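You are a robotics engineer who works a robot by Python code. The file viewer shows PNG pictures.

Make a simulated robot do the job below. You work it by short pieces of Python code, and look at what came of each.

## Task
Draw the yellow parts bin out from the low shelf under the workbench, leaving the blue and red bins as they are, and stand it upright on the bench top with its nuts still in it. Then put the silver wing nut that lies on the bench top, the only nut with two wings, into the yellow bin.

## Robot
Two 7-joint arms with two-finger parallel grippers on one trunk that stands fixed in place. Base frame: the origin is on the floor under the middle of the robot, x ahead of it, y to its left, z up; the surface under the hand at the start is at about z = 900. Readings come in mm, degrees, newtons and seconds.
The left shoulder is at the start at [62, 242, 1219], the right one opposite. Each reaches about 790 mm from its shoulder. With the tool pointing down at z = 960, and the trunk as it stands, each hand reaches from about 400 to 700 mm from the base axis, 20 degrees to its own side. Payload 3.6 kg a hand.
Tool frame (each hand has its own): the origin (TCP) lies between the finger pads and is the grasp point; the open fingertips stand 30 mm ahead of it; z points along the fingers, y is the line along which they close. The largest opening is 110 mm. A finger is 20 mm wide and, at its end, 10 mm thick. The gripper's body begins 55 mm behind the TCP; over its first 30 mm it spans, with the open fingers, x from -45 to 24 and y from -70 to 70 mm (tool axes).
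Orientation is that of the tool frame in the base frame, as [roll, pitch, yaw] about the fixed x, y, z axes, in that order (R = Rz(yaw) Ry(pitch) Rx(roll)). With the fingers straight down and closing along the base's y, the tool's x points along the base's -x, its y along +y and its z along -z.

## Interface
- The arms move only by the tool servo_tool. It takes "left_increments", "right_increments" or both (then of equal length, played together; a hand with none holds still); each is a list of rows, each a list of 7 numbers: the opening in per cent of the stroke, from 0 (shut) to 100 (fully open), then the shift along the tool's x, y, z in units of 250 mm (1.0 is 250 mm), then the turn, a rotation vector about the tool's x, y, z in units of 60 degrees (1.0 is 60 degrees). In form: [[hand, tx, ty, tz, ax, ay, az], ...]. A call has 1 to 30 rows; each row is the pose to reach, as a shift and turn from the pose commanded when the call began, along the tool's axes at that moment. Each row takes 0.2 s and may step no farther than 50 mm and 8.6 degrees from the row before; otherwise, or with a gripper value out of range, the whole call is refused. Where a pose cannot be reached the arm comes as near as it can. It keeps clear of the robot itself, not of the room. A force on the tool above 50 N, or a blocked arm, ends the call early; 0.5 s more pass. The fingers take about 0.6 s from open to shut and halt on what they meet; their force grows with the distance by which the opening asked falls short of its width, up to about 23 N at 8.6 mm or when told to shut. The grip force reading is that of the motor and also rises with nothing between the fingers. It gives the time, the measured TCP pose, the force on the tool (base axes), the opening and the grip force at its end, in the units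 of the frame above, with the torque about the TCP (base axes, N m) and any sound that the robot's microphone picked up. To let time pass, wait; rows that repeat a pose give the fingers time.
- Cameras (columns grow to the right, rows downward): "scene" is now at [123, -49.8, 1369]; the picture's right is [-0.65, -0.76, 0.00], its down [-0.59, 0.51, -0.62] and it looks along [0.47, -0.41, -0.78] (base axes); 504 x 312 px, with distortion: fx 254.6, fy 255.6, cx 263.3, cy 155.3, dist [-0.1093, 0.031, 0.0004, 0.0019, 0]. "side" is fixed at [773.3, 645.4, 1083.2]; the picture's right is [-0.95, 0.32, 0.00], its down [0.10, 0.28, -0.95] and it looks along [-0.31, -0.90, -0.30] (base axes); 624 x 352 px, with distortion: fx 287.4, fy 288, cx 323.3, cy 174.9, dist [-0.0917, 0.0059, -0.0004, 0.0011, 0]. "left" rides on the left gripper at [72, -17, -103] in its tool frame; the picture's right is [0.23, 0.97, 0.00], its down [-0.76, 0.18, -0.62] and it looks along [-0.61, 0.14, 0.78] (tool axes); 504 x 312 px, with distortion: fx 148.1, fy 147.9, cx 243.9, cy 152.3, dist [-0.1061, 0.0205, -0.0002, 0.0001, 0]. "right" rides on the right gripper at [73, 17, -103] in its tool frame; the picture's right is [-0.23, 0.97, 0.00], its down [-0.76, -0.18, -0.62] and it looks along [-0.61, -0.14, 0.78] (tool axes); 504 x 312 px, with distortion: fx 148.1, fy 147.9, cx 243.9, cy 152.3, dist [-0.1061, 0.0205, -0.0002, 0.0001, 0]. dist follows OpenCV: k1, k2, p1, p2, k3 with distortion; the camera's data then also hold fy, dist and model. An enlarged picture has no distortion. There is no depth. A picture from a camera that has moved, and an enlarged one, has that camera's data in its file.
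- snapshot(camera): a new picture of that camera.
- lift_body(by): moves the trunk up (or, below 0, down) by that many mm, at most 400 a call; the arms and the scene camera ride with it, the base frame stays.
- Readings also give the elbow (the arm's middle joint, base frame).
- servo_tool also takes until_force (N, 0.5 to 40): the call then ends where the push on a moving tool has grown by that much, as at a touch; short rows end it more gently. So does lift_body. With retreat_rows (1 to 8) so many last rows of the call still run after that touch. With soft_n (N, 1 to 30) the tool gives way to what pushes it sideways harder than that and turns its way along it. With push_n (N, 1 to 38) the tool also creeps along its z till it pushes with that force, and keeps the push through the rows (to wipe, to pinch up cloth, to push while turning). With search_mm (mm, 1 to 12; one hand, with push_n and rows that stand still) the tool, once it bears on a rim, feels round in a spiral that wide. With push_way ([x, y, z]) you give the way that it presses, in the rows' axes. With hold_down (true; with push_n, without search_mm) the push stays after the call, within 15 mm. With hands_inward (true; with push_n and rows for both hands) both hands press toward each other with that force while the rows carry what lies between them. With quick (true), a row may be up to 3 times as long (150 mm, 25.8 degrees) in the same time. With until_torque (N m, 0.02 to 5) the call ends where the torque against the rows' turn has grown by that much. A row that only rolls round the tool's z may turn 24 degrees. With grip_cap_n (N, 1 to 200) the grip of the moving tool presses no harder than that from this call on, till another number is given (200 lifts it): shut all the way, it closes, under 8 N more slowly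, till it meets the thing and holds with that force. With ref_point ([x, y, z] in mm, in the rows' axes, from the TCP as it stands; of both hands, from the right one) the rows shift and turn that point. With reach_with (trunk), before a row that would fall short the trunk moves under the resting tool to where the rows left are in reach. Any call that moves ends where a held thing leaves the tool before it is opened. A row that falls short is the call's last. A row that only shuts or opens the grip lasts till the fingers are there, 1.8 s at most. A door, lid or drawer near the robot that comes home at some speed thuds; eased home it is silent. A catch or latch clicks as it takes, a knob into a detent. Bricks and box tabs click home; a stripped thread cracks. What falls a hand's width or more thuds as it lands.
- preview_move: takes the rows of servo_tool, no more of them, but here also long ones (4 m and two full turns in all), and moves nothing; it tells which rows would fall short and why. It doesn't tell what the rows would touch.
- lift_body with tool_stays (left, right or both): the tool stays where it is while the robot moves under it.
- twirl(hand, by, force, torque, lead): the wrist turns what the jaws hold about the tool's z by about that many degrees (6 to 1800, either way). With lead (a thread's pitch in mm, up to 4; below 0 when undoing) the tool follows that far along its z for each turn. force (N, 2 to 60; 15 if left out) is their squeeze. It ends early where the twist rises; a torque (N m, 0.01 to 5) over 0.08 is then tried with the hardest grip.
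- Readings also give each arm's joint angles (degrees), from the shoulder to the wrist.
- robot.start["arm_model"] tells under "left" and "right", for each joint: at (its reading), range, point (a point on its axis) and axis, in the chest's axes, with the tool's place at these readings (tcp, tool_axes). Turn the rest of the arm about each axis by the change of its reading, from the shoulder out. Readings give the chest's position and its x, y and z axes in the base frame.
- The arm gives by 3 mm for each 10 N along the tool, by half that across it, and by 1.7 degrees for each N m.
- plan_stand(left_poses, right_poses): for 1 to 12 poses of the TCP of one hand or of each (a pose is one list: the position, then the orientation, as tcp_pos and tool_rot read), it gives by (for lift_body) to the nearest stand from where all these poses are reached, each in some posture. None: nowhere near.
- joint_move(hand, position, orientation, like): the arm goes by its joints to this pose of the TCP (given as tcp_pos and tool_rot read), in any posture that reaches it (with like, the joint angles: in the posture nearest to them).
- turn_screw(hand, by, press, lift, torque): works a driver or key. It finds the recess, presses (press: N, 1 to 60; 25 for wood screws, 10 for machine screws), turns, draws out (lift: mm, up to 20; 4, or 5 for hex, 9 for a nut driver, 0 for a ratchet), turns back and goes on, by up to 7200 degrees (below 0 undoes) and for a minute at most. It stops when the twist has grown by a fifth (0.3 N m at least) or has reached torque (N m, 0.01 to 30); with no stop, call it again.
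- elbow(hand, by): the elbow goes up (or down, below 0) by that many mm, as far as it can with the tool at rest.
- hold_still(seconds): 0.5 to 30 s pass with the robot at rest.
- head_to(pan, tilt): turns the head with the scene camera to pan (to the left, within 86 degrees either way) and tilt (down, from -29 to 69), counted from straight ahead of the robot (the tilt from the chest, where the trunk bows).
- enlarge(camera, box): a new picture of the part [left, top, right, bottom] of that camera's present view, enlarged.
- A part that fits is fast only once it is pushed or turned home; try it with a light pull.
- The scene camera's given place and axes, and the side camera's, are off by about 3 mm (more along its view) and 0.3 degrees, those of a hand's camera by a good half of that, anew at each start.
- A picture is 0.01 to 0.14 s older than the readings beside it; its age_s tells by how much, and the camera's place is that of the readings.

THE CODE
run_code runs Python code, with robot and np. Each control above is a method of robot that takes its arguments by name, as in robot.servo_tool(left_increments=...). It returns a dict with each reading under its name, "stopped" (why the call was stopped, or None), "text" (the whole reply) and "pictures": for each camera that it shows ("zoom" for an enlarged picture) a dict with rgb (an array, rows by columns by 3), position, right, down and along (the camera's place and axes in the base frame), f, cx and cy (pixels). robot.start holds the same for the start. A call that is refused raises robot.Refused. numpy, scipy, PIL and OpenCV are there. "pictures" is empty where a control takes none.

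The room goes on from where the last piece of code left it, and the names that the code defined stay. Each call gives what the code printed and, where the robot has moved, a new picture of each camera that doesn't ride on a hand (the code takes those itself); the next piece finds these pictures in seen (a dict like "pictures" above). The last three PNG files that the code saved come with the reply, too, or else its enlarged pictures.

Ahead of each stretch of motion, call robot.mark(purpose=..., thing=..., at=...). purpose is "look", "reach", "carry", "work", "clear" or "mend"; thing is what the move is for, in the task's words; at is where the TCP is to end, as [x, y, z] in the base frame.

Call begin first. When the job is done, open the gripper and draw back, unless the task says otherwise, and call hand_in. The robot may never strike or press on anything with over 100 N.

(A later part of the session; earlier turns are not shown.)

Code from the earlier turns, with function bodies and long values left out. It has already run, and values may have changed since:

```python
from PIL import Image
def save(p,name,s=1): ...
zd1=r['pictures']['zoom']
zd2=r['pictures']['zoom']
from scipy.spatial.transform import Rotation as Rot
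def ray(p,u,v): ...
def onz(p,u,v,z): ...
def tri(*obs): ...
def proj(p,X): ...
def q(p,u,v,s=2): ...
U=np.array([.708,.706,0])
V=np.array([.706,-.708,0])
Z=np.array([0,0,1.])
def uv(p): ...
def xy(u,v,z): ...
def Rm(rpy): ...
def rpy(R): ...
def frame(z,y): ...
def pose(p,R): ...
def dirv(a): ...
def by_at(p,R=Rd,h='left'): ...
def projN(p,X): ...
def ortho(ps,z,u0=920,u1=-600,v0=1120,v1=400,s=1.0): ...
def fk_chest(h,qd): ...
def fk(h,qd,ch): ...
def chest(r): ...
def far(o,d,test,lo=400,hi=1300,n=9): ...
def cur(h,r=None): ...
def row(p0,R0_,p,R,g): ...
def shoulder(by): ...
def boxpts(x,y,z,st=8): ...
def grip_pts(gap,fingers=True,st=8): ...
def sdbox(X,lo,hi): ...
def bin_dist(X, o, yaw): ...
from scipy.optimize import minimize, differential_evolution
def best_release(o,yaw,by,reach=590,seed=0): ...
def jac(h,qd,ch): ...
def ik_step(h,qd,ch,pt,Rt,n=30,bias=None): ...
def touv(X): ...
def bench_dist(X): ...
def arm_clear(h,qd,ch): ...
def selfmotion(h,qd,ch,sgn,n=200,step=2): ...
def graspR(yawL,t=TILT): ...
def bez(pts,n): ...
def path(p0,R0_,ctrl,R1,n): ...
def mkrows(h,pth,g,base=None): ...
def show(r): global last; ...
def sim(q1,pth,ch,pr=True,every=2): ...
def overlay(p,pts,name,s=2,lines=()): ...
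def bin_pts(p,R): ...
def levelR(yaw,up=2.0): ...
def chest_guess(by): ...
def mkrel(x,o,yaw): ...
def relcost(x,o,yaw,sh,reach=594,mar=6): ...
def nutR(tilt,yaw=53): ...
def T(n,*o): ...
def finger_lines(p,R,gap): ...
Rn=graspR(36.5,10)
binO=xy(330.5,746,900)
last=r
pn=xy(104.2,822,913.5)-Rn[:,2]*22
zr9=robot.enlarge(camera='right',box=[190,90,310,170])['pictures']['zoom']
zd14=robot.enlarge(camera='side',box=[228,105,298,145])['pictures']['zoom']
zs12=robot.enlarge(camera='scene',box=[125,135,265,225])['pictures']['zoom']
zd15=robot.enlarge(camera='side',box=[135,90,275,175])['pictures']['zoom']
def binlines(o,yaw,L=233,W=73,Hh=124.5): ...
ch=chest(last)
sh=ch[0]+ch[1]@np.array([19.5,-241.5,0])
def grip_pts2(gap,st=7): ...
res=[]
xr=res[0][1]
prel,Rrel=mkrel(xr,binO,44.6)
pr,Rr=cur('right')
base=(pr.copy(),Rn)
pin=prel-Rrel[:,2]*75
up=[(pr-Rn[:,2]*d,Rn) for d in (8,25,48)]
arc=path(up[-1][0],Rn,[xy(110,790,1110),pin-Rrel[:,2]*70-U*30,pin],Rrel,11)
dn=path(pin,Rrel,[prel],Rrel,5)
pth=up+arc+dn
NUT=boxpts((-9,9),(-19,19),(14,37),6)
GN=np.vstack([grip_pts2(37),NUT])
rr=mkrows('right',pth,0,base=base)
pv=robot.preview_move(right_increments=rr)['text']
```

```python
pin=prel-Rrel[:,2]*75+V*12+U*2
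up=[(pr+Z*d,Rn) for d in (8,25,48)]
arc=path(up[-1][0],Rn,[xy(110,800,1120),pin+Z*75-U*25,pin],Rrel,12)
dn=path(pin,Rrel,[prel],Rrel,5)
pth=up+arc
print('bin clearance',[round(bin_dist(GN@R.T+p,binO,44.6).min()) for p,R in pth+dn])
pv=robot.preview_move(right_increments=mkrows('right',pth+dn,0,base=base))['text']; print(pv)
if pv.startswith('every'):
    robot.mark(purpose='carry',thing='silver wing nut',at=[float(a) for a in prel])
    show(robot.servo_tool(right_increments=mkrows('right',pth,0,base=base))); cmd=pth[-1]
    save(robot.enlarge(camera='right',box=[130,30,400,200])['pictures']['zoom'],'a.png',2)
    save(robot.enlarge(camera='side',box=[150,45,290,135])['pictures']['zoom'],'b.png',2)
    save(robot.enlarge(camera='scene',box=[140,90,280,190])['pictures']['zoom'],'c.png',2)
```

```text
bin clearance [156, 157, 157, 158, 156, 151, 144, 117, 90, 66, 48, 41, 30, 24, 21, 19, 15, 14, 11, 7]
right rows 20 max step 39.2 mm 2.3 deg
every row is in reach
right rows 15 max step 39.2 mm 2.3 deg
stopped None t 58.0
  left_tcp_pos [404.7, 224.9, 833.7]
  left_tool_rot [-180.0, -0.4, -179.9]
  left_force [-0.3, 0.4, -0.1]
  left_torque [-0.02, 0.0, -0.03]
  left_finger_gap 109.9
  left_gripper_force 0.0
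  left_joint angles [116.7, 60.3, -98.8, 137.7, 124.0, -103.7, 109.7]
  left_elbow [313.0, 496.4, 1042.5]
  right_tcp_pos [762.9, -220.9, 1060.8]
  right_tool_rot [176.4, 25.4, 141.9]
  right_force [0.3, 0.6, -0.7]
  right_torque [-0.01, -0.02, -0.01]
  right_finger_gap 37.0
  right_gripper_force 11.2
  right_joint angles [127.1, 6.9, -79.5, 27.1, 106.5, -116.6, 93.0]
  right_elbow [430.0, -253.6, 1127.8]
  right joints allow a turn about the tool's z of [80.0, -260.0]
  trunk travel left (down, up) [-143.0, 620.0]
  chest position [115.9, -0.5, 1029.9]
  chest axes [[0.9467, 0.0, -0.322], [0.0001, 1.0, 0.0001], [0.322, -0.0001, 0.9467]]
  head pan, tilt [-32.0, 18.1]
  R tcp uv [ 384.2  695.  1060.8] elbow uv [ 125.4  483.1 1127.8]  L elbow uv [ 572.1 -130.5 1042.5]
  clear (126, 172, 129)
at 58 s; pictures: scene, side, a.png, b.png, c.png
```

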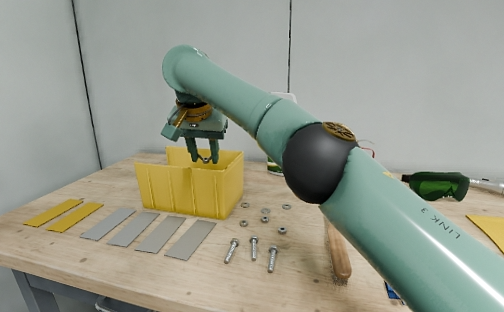

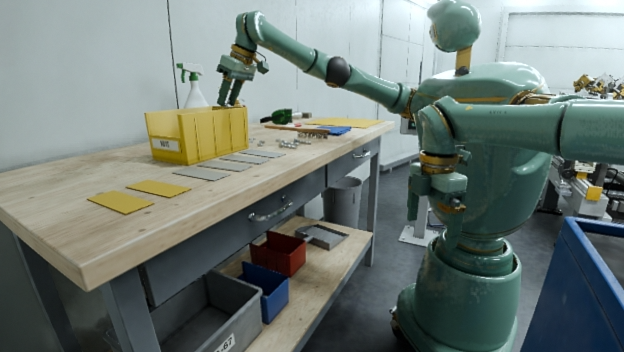

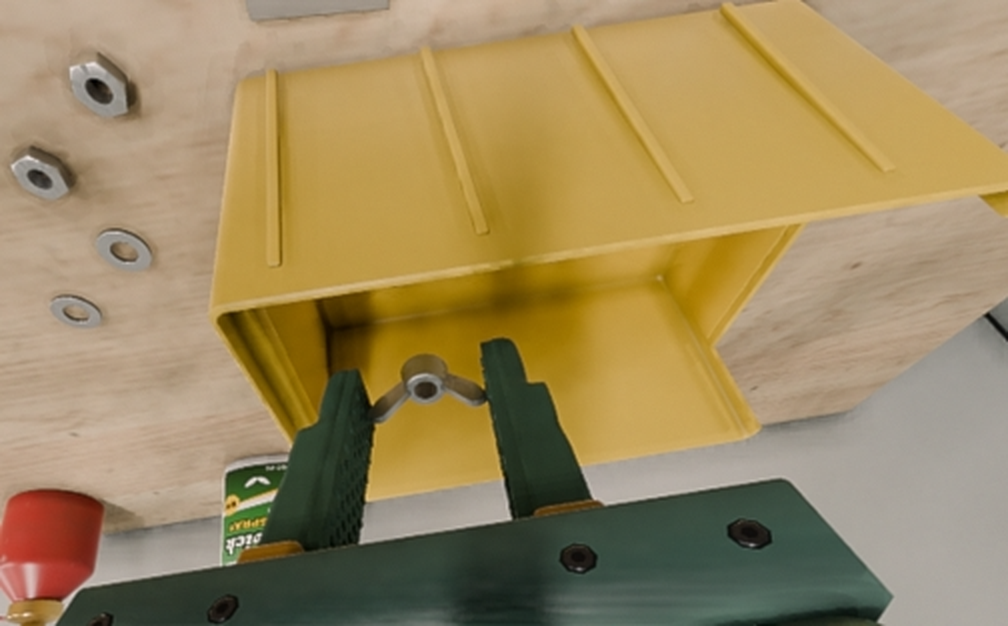

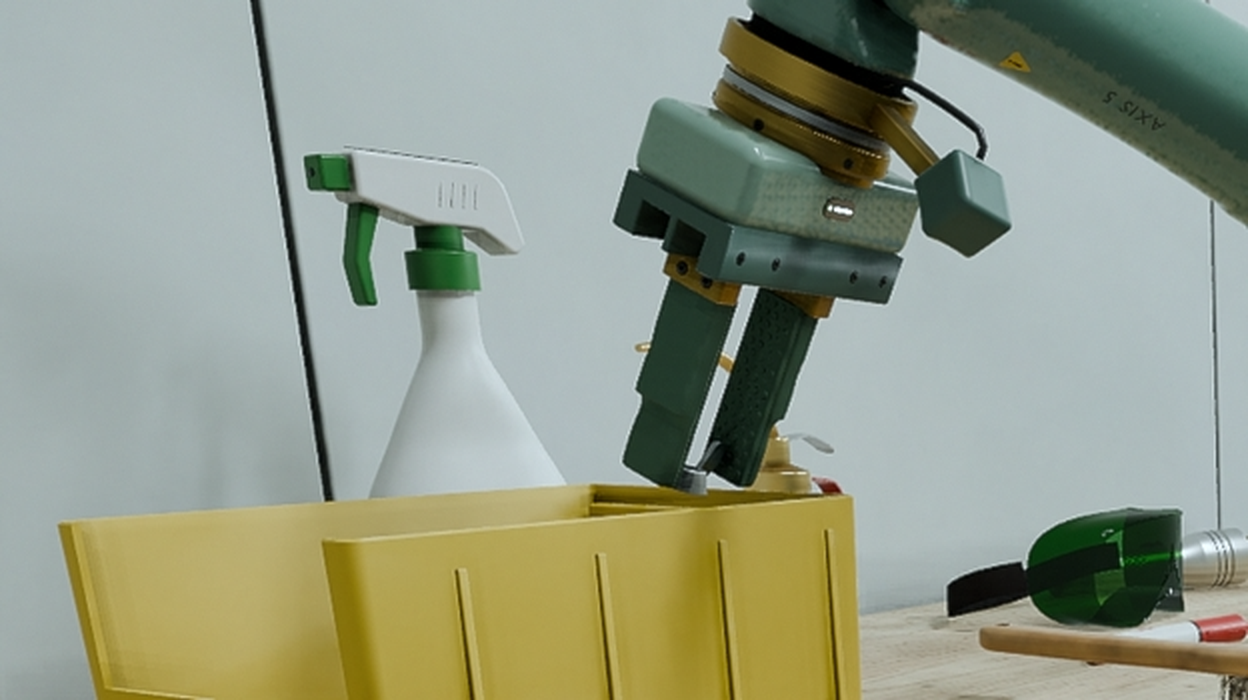

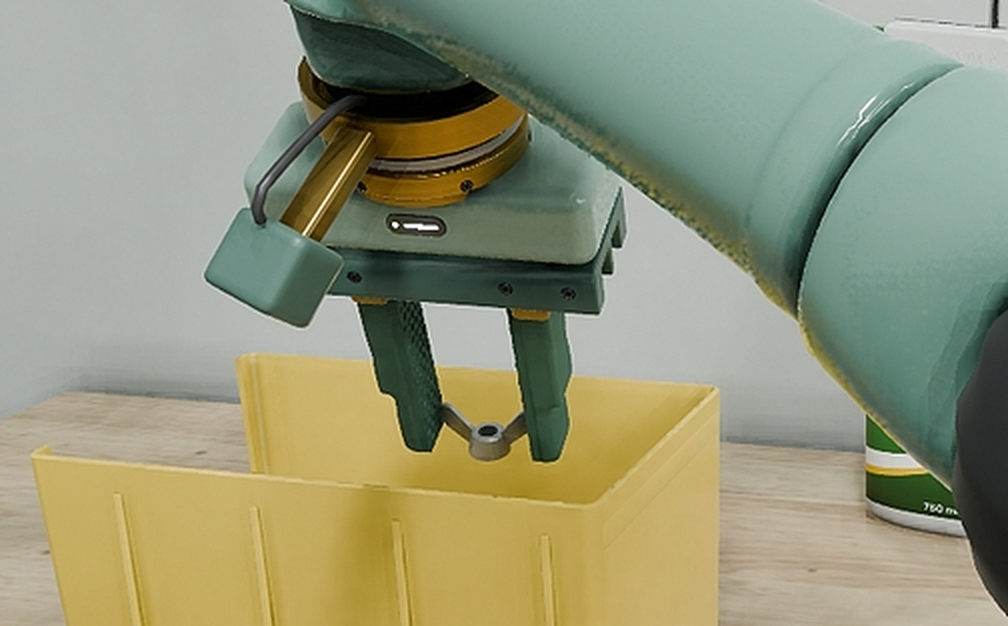

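```python
pr,Rr=cur('right'); base=(pr.copy(),Rrel)
dn=path(pr,Rrel,[prel],Rrel,6)
show(robot.servo_tool(right_increments=mkrows('right',dn,0,base=base),until_force=None) if False else robot.servo_tool(right_increments=mkrows('right',dn,0,base=base)))
zr10=robot.enlarge(camera='right',box=[130,30,400,200])['pictures']['zoom']
if last['stopped'] is None and np.linalg.norm(last['right_force'])<3 and last['right_finger_gap']>30:
    robot.mark(purpose='clear',thing='silver wing nut',at=[float(a) for a in pin])
    show(robot.servo_tool(right_increments=[[43,0,0,0,0,0,0]]))
cmd=dn[-1]
save(zr10,'a.png',2)
save(robot.enlarge(camera='right',box=[130,30,400,200])['pictures']['zoom'],'b.png',2)
save(robot.enlarge(camera='scene',box=[130,110,290,230])['pictures']['zoom'],'c.png',2)
```

```text
right rows 6 max step 13.9 mm 0.0 deg
stopped None t 59.6
  left_tcp_pos [404.8, 225.0, 833.6]
  left_tool_rot [-180.0, -0.4, -179.9]
  left_force [0.0, 0.7, -0.4]
  left_torque [0.0, 0.01, 0.0]
  left_finger_gap 109.9
  left_gripper_force 0.0
  left_joint angles [116.7, 60.3, -98.8, 137.7, 124.0, -103.7, 109.7]
  left_elbow [313.0, 496.4, 1042.5]
  right_tcp_pos [780.6, -230.2, 995.2]
  right_tool_rot [176.5, 25.2, 141.8]
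  right_force [0.3, 0.0, 0.1]
  right_torque [0.0, 0.06, 0.0]
  right_finger_gap 37.0
  right_gripper_force 10.5
  right_joint angles [120.6, 8.8, -80.1, 29.2, 100.8, -108.2, 90.3]
  right_elbow [443.5, -259.7, 1094.5]
  right joints allow a turn about the tool's z of [80.0, -260.0]
  trunk travel left (down, up) [-143.0, 620.0]
  chest position [115.9, -0.4, 1029.9]
  chest axes [[0.9467, 0.0, -0.3221], [0.0, 1.0, 0.0], [0.3221, 0.0, 0.9467]]
  head pan, tilt [-32.0, 18.1]
  R tcp uv [390.1 714.1 995.2] elbow uv [ 130.6  497.  1094.5]  L elbow uv [ 572.1 -130.5 1042.5]
  clear (108, 138, 65)
stopped None t 60.1
  left_tcp_pos [404.7, 225.0, 833.6]
  left_tool_rot [-180.0, -0.4, -179.9]
  left_force [-0.2, 0.0, -0.1]
  left_mean force [-0.31, 0.32, -0.02]
  left_torque [-0.03, 0.01, 0.01]
  left_finger_gap 109.9
  left_gripper_force 0.3
  left_joint angles [116.7, 60.3, -98.8, 137.7, 124.0, -103.7, 109.6]
  left_elbow [313.0, 496.4, 1042.5]
  right_tcp_pos [780.8, -229.2, 995.2]
  right_tool_rot [176.5, 25.2, 141.9]
  right_force [-0.7, 0.2, 0.1]
  right_mean force [-0.18, 0.16, 0.08]
  right_torque [0.01, -0.02, 0.0]
  right_finger_gap 47.0
  right_gripper_force 0.0
  right_joint angles [120.5, 8.8, -80.2, 29.4, 100.7, -108.2, 90.4]
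  right_elbow [438.7, -258.2, 1092.1]
  right joints allow a turn about the tool's z of [80.0, -260.0]
  trunk travel left (down, up) [-143.0, 620.0]
  chest position [115.9, -0.4, 1029.9]
  chest axes [[0.9467, 0.0, -0.322], [0.0, 1.0, 0.0], [0.322, 0.0, 0.9467]]
  head pan, tilt [-32.0, 18.1]
  R tcp uv [391.  713.5 995.2] elbow uv [ 128.3  492.5 1092.1]  L elbow uv [ 572.1 -130.5 1042.5]
  clear (108, 137, 64)
at 60 s; pictures: scene, side, a.png, b.png, c.png
```

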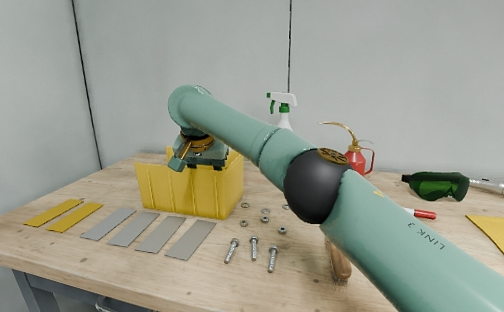

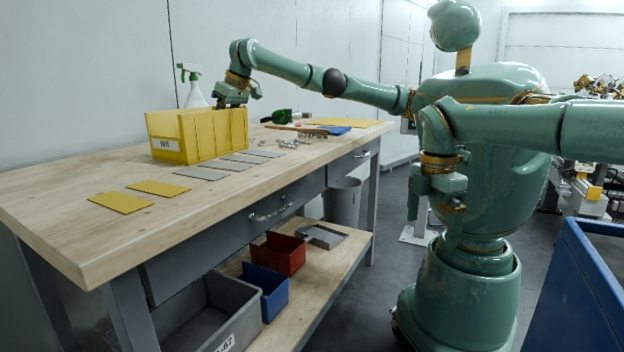

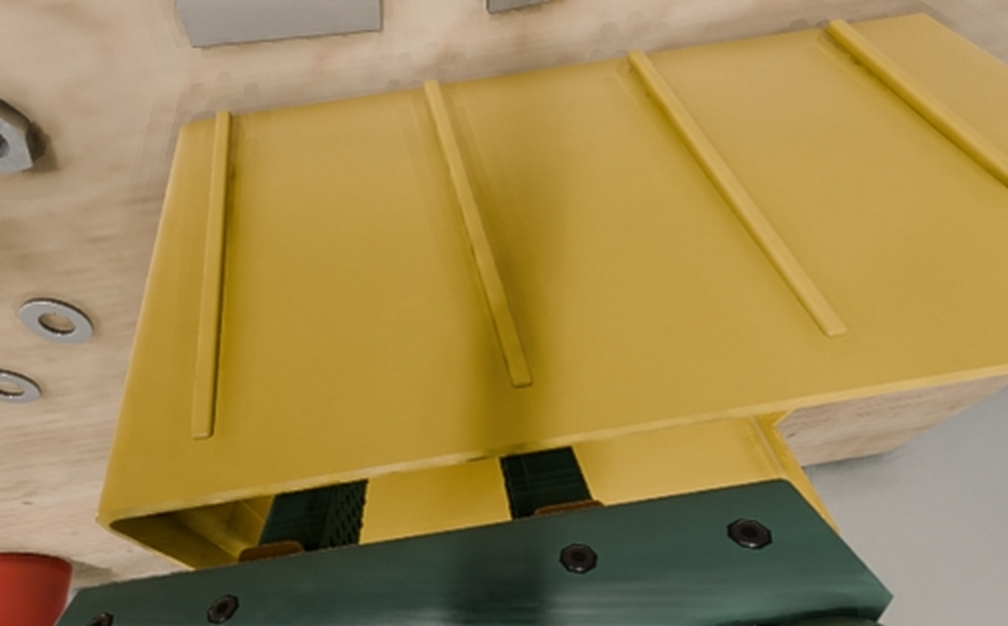

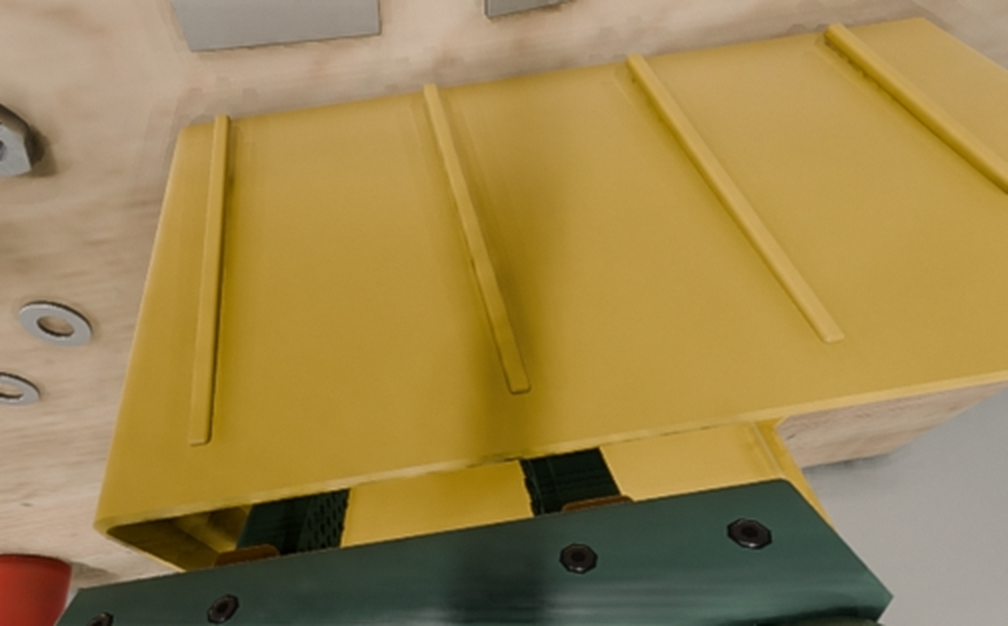

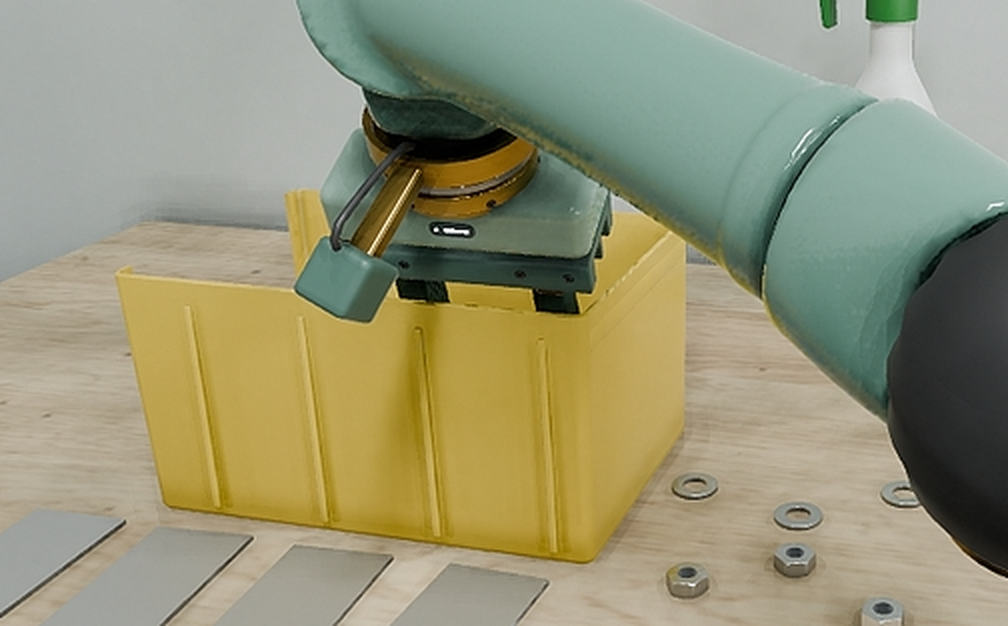

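```python
Rb=Rot.from_euler('z',44.6,degrees=True).as_matrix()
FLp=np.array([[x,y,6] for x in np.linspace(20,170,11) for y in np.linspace(-50,50,9)])
FW=FLp@Rb.T+binO
camT=np.array([73,17,-103.]); RcT=np.array([[-.23,.97,0],[-.76,-.18,-.62],[-.61,-.14,.78]]).T
def vis(p,R):
    c=p+R@camT; cl=(c-binO)@Rb
    t=(124.5-FLp[:,2])/(cl[2]-FLp[:,2]); X=FLp+t[:,None]*(cl-FLp)
    ok=(X[:,0]>8)&(np.abs(X[:,1])<69)&(cl[2]>125)
    D=(FW-c)@R@RcT; a=D[:,0]/D[:,2]; b=D[:,1]/D[:,2]
    ok&=(D[:,2]>0)&(np.abs(a)<1.5)&(b>-1.0)&(b<0.1-0.17*a)
    return ok.mean()
GPc=grip_pts2(80,st=16)
rng=np.random.default_rng(0); cands=[]
for i in range(40000):
    rv=rng.normal(size=3); rv*=rng.uniform(0,80)/np.linalg.norm(rv)
    R=Rot.from_rotvec(rv,degrees=True).as_matrix()@Rrel
    w=xy(rng.uniform(150,420),rng.uniform(560,780),rng.uniform(1200,1360))
    if np.linalg.norm(w-sh)>588: continue
    p=w+190*R[:,2]; v=vis(p,R)
    if v<.5: continue
    d=bin_dist(GPc@R.T+p,binO,44.6).min()
    if d<60: continue
    cands.append((v-0.004*np.linalg.norm(rv)-0.0004*np.linalg.norm(p-prel),v,np.linalg.norm(rv),d,p,R))
cands.sort(key=lambda c:-c[0]); qn=np.array(last['right_joint angles'])
for c in cands[:10]:
    q1=sim(qn,path(prel,Rrel,[pin,c[4]],c[5],12),ch,pr=False); pp,RR,_,_=fk('right',q1,ch)
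    print(np.round(c[:4],2).tolist(),uv(c[4]),rpy(c[5]),q1.round(),'err',np.linalg.norm(pp-c[4]).round(),'cam',uv(c[4]+c[5]@camT))
```

```text
[0.66, 1.0, 64.37, 126.52] [ 371.3  748.1 1205.7] [118.   -3.4 114.8] [127.  27. -60.  40. 107. -79. 103.] err 0.0 cam [ 317.2  654.7 1273.3]
[0.66, 0.99, 67.36, 81.0] [ 389.4  726.2 1155.1] [117.3  -9.1 120.9] [119.  30. -57.  50. 111. -75. 103.] err 0.0 cam [ 323.2  645.5 1228.2]
[0.66, 1.0, 64.6, 122.17] [ 357.8  758.8 1204.7] [124.6   1.6  92.8] [132.  25. -72.  44.  93. -85. 130.] err 0.0 cam [ 352.3  652.8 1275.1]
[0.65, 1.0, 69.47, 83.73] [ 349.7  754.8 1166.3] [134.2  -7.5  86.9] [131.  25. -73.  42. 101. -93. 141.] err 0.0 cam [ 353.9  667.7 1259.2]
[0.64, 1.0, 74.9, 74.11] [ 397.3  757.2 1137.7] [123.  -10.   89.8] [124.  27. -72.  51.  88. -74. 142.] err 0.0 cam [ 385.2  660.4 1219.7]
[0.62, 1.0, 73.48, 111.81] [ 336.5  729.  1195. ] [130.9 -12.8  88.9] [132.  31. -70.  54. 104. -93. 148.] err 0.0 cam [ 328.7  643.8 1289.5]
[0.6, 1.0, 77.09, 141.28] [ 341.4  739.5 1225.1] [126.7  -7.7  80.1] [136.  25. -75.  48.  95. -94. 153.] err 0.0 cam [ 350.7  644.5 1309.4]
[0.6, 1.0, 79.65, 129.1] [ 381.5  746.3 1203.7] [125.7 -19.1  91. ] [131.  23. -69.  38. 101. -81. 138.] err 0.0 cam [ 359.5  663.  1297.5]
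[0.59, 0.78, 30.84, 77.37] [ 389.7  718.1 1146.7] [147.3  30.8 145. ] [128.  20. -66.  39. 104. -95.  73.] err 0.0 cam [ 329.5  615.3 1191.7]
[0.59, 0.8, 34.74, 91.78] [ 289.6  709.8 1133.5] [159.7   5.4 113.1] [ 133.   25.  -72.   39.  127. -130.  128.] err 0.0 cam [ 301.9  626.1 1228.6]
at 60 s; pictures: none, as the robot has not moved
```

```python
def score(p,R):
    w=p-190*R[:,2]
    if np.linalg.norm(w-sh)>586: return -9
    v=vis(p,R); ang=np.degrees(Rot.from_matrix(R@Rrel.T).magnitude())
    d=bin_dist(GPc@R.T+p,binO,44.6).min()
    return min(v,.97)-0.006*ang-0.0003*np.linalg.norm(p-prel)-0.01*max(0,100-d)
best=[]
for c in (cands[8],cands[9]):
    p,R=c[4],c[5]; s0=score(p,R)
    for i in range(2500):
        p2=p+rng.normal(size=3)*7; R2=Rot.from_rotvec(rng.normal(size=3)*2.5,degrees=True).as_matrix()@R; s=score(p2,R2)
        if s>=s0: p,R,s0=p2,R2,s
    best.append((s0,p,R)); print(round(s0,2),vis(p,R),uv(p),rpy(R),np.degrees(Rot.from_matrix(R@Rrel.T).magnitude()).round())
_,pf,Rf=max(best,key=lambda b:b[0])
pr,Rr=cur('right'); base=(pr.copy(),Rrel)
out=[(pr+(pin-prel)*f,Rrel) for f in (.2,.55,1.0)]
rest=path(out[-1][0],Rrel,[pin+Z*50-V*10,pf],Rf,8)
pth=out+rest; gs=[43,43,43]+list(np.linspace(45,100,8))
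print('clear',[round(bin_dist(grip_pts2(g*1.1,10)@R.T+p,binO,44.6).min()) for (p,R),g in zip(pth,gs)],'max v',round(max(touv(grip_pts2(110,14)@R.T+p)[:,1].max() for p,R in pth)))
sim(qn,pth,ch,every=5)
rr=mkrows('right',pth,gs,base=base)
pv=robot.preview_move(right_increments=rr)['text']; print(pv)
if pv.startswith('every'):
    robot.mark(purpose='clear',thing='yellow parts bin',at=[float(a) for a in pf])
    show(robot.servo_tool(right_increments=rr,grip_cap_n=200))
    Rf1=robot.snapshot(camera='right')['pictures']['right']; save(Rf1,'a.png',2)
    c=proj(Rf1,binO+Rb@[95,0,30]); print(c)
    save(robot.enlarge(camera='right',box=[int(max(0,c[0]-75)),int(max(0,c[1]-50)),int(min(504,c[0]+75)),int(c[1]+50)])['pictures']['zoom'],'b.png',2)
```

```text
0.57 0.6666666666666666 [ 332.   699.8 1163.6] [168.8  29.6 137.7] 8.0
0.58 0.8080808080808081 [ 292.8  711.  1148.2] [157.    8.4 120.5] 29.0
clear [9, 9, 15, 20, 28, 40, 54, 68, 82, 95, 105] max v 747
    [ 389.6  709.7 1008.7] [ 121.    9.  -80.   30.  102. -110.   92.] el [ 124.3  495.6 1097.9] (111, 143, 75) e0.000
    [ 366.4  693.4 1104.5] [ 131.    7.  -74.   21.  110. -120.   97.] el [ 121.   474.  1151.2] (136, 196, 167) e0.000
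    [ 292.8  711.  1148.2] [ 133.   25.  -69.   39.  124. -128.  118.] el [  37.4  527.8 1153.7] (128, 199, 206) e0.000
right rows 11 max step 31.8 mm 4.5 deg
every row is in reach
stopped None t 63.8
  left_tcp_pos [404.6, 225.0, 833.6]
  left_tool_rot [-180.0, -0.4, -179.9]
  left_force [-0.3, -0.5, 0.7]
  left_torque [0.01, 0.01, 0.01]
  left_finger_gap 109.9
  left_gripper_force 0.1
  left_joint angles [116.2, 60.3, -98.2, 137.8, 124.2, -104.1, 109.9]
  left_elbow [312.4, 497.7, 1042.9]
  right_tcp_pos [709.8, -297.6, 1151.9]
  right_tool_rot [157.4, 8.8, 120.9]
  right_force [0.2, 0.0, 0.6]
  right_torque [0.04, 0.01, 0.01]
  right_finger_gap 110.3
  right_gripper_force 0.1
  right_joint angles [134.0, 24.1, -70.7, 37.7, 125.0, -127.9, 117.1]
  right_elbow [399.3, -345.3, 1156.7]
  right joints allow a turn about the tool's z of [60.0, -300.0]
  trunk travel left (down, up) [-143.0, 620.0]
  chest position [115.9, -0.4, 1029.6]
  chest axes [[0.9466, 0.0, -0.3223], [0.0, 1.0, 0.0], [0.3223, 0.0, 0.9466]]
  head pan, tilt [-32.0, 18.1]
  R tcp uv [ 292.4  711.8 1151.9] elbow uv [  38.9  526.4 1156.7]  L elbow uv [ 572.6 -131.8 1042.9]
  clear (129, 203, 210)
[259.8  59.6]
at 64 s; pictures: scene, side, a.png, b.png
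```

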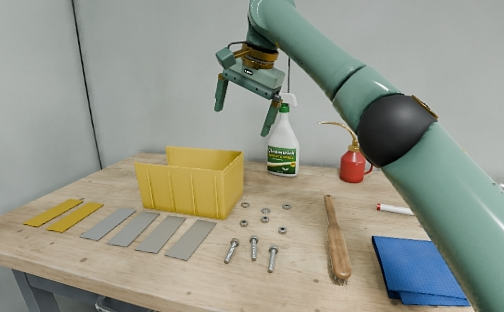

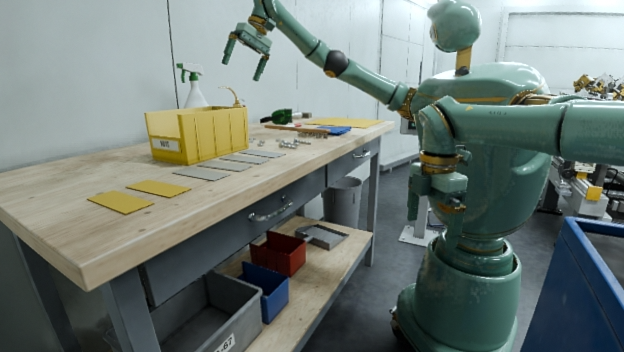

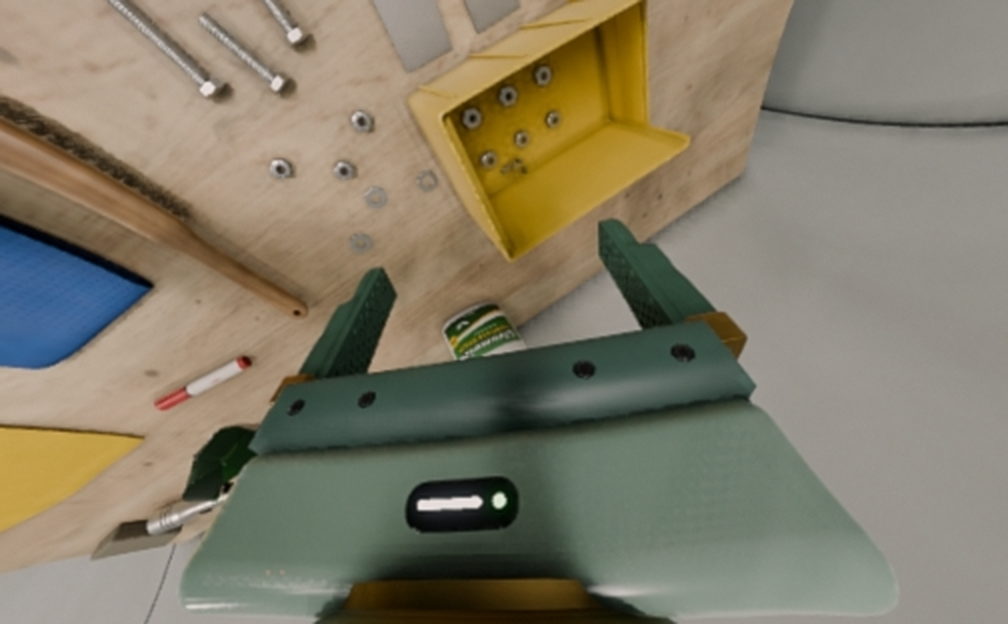

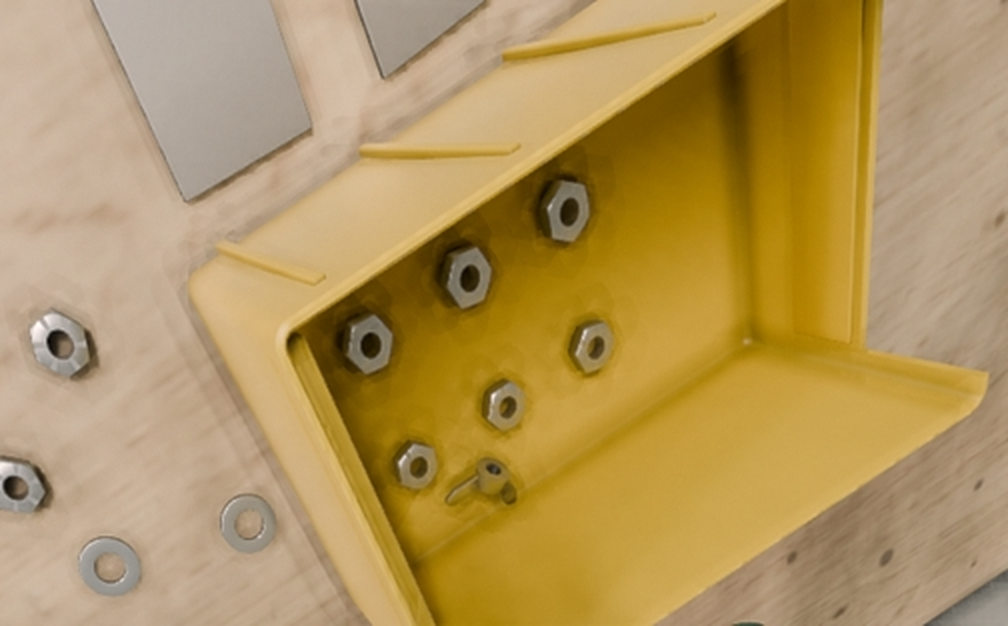

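```python
a=robot.enlarge(camera='side',box=[220,240,380,352])['pictures']['zoom']; b=robot.enlarge(camera='side',box=[230,110,340,172])['pictures']['zoom']
Image.fromarray(np.hstack([zd1['rgb'],a['rgb']])).save('a.png'); Image.fromarray(np.hstack([zd2['rgb'],b['rgb']])).save('b.png')
```

```text
at 64 s; pictures: a.png, b.png
```

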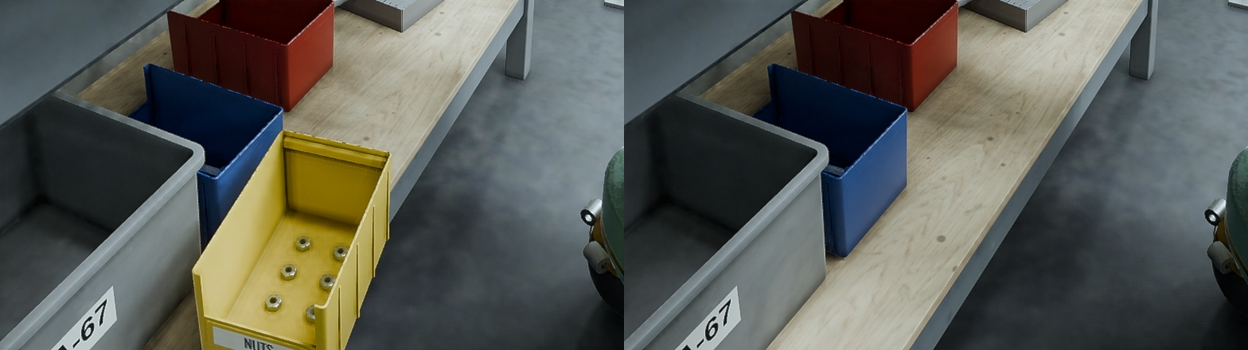

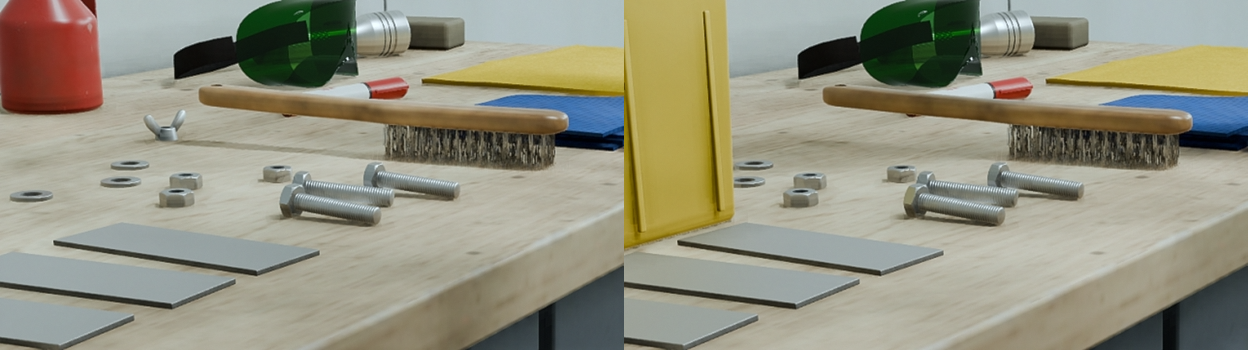

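Request:
hand_in()

```text
Handed in.
```

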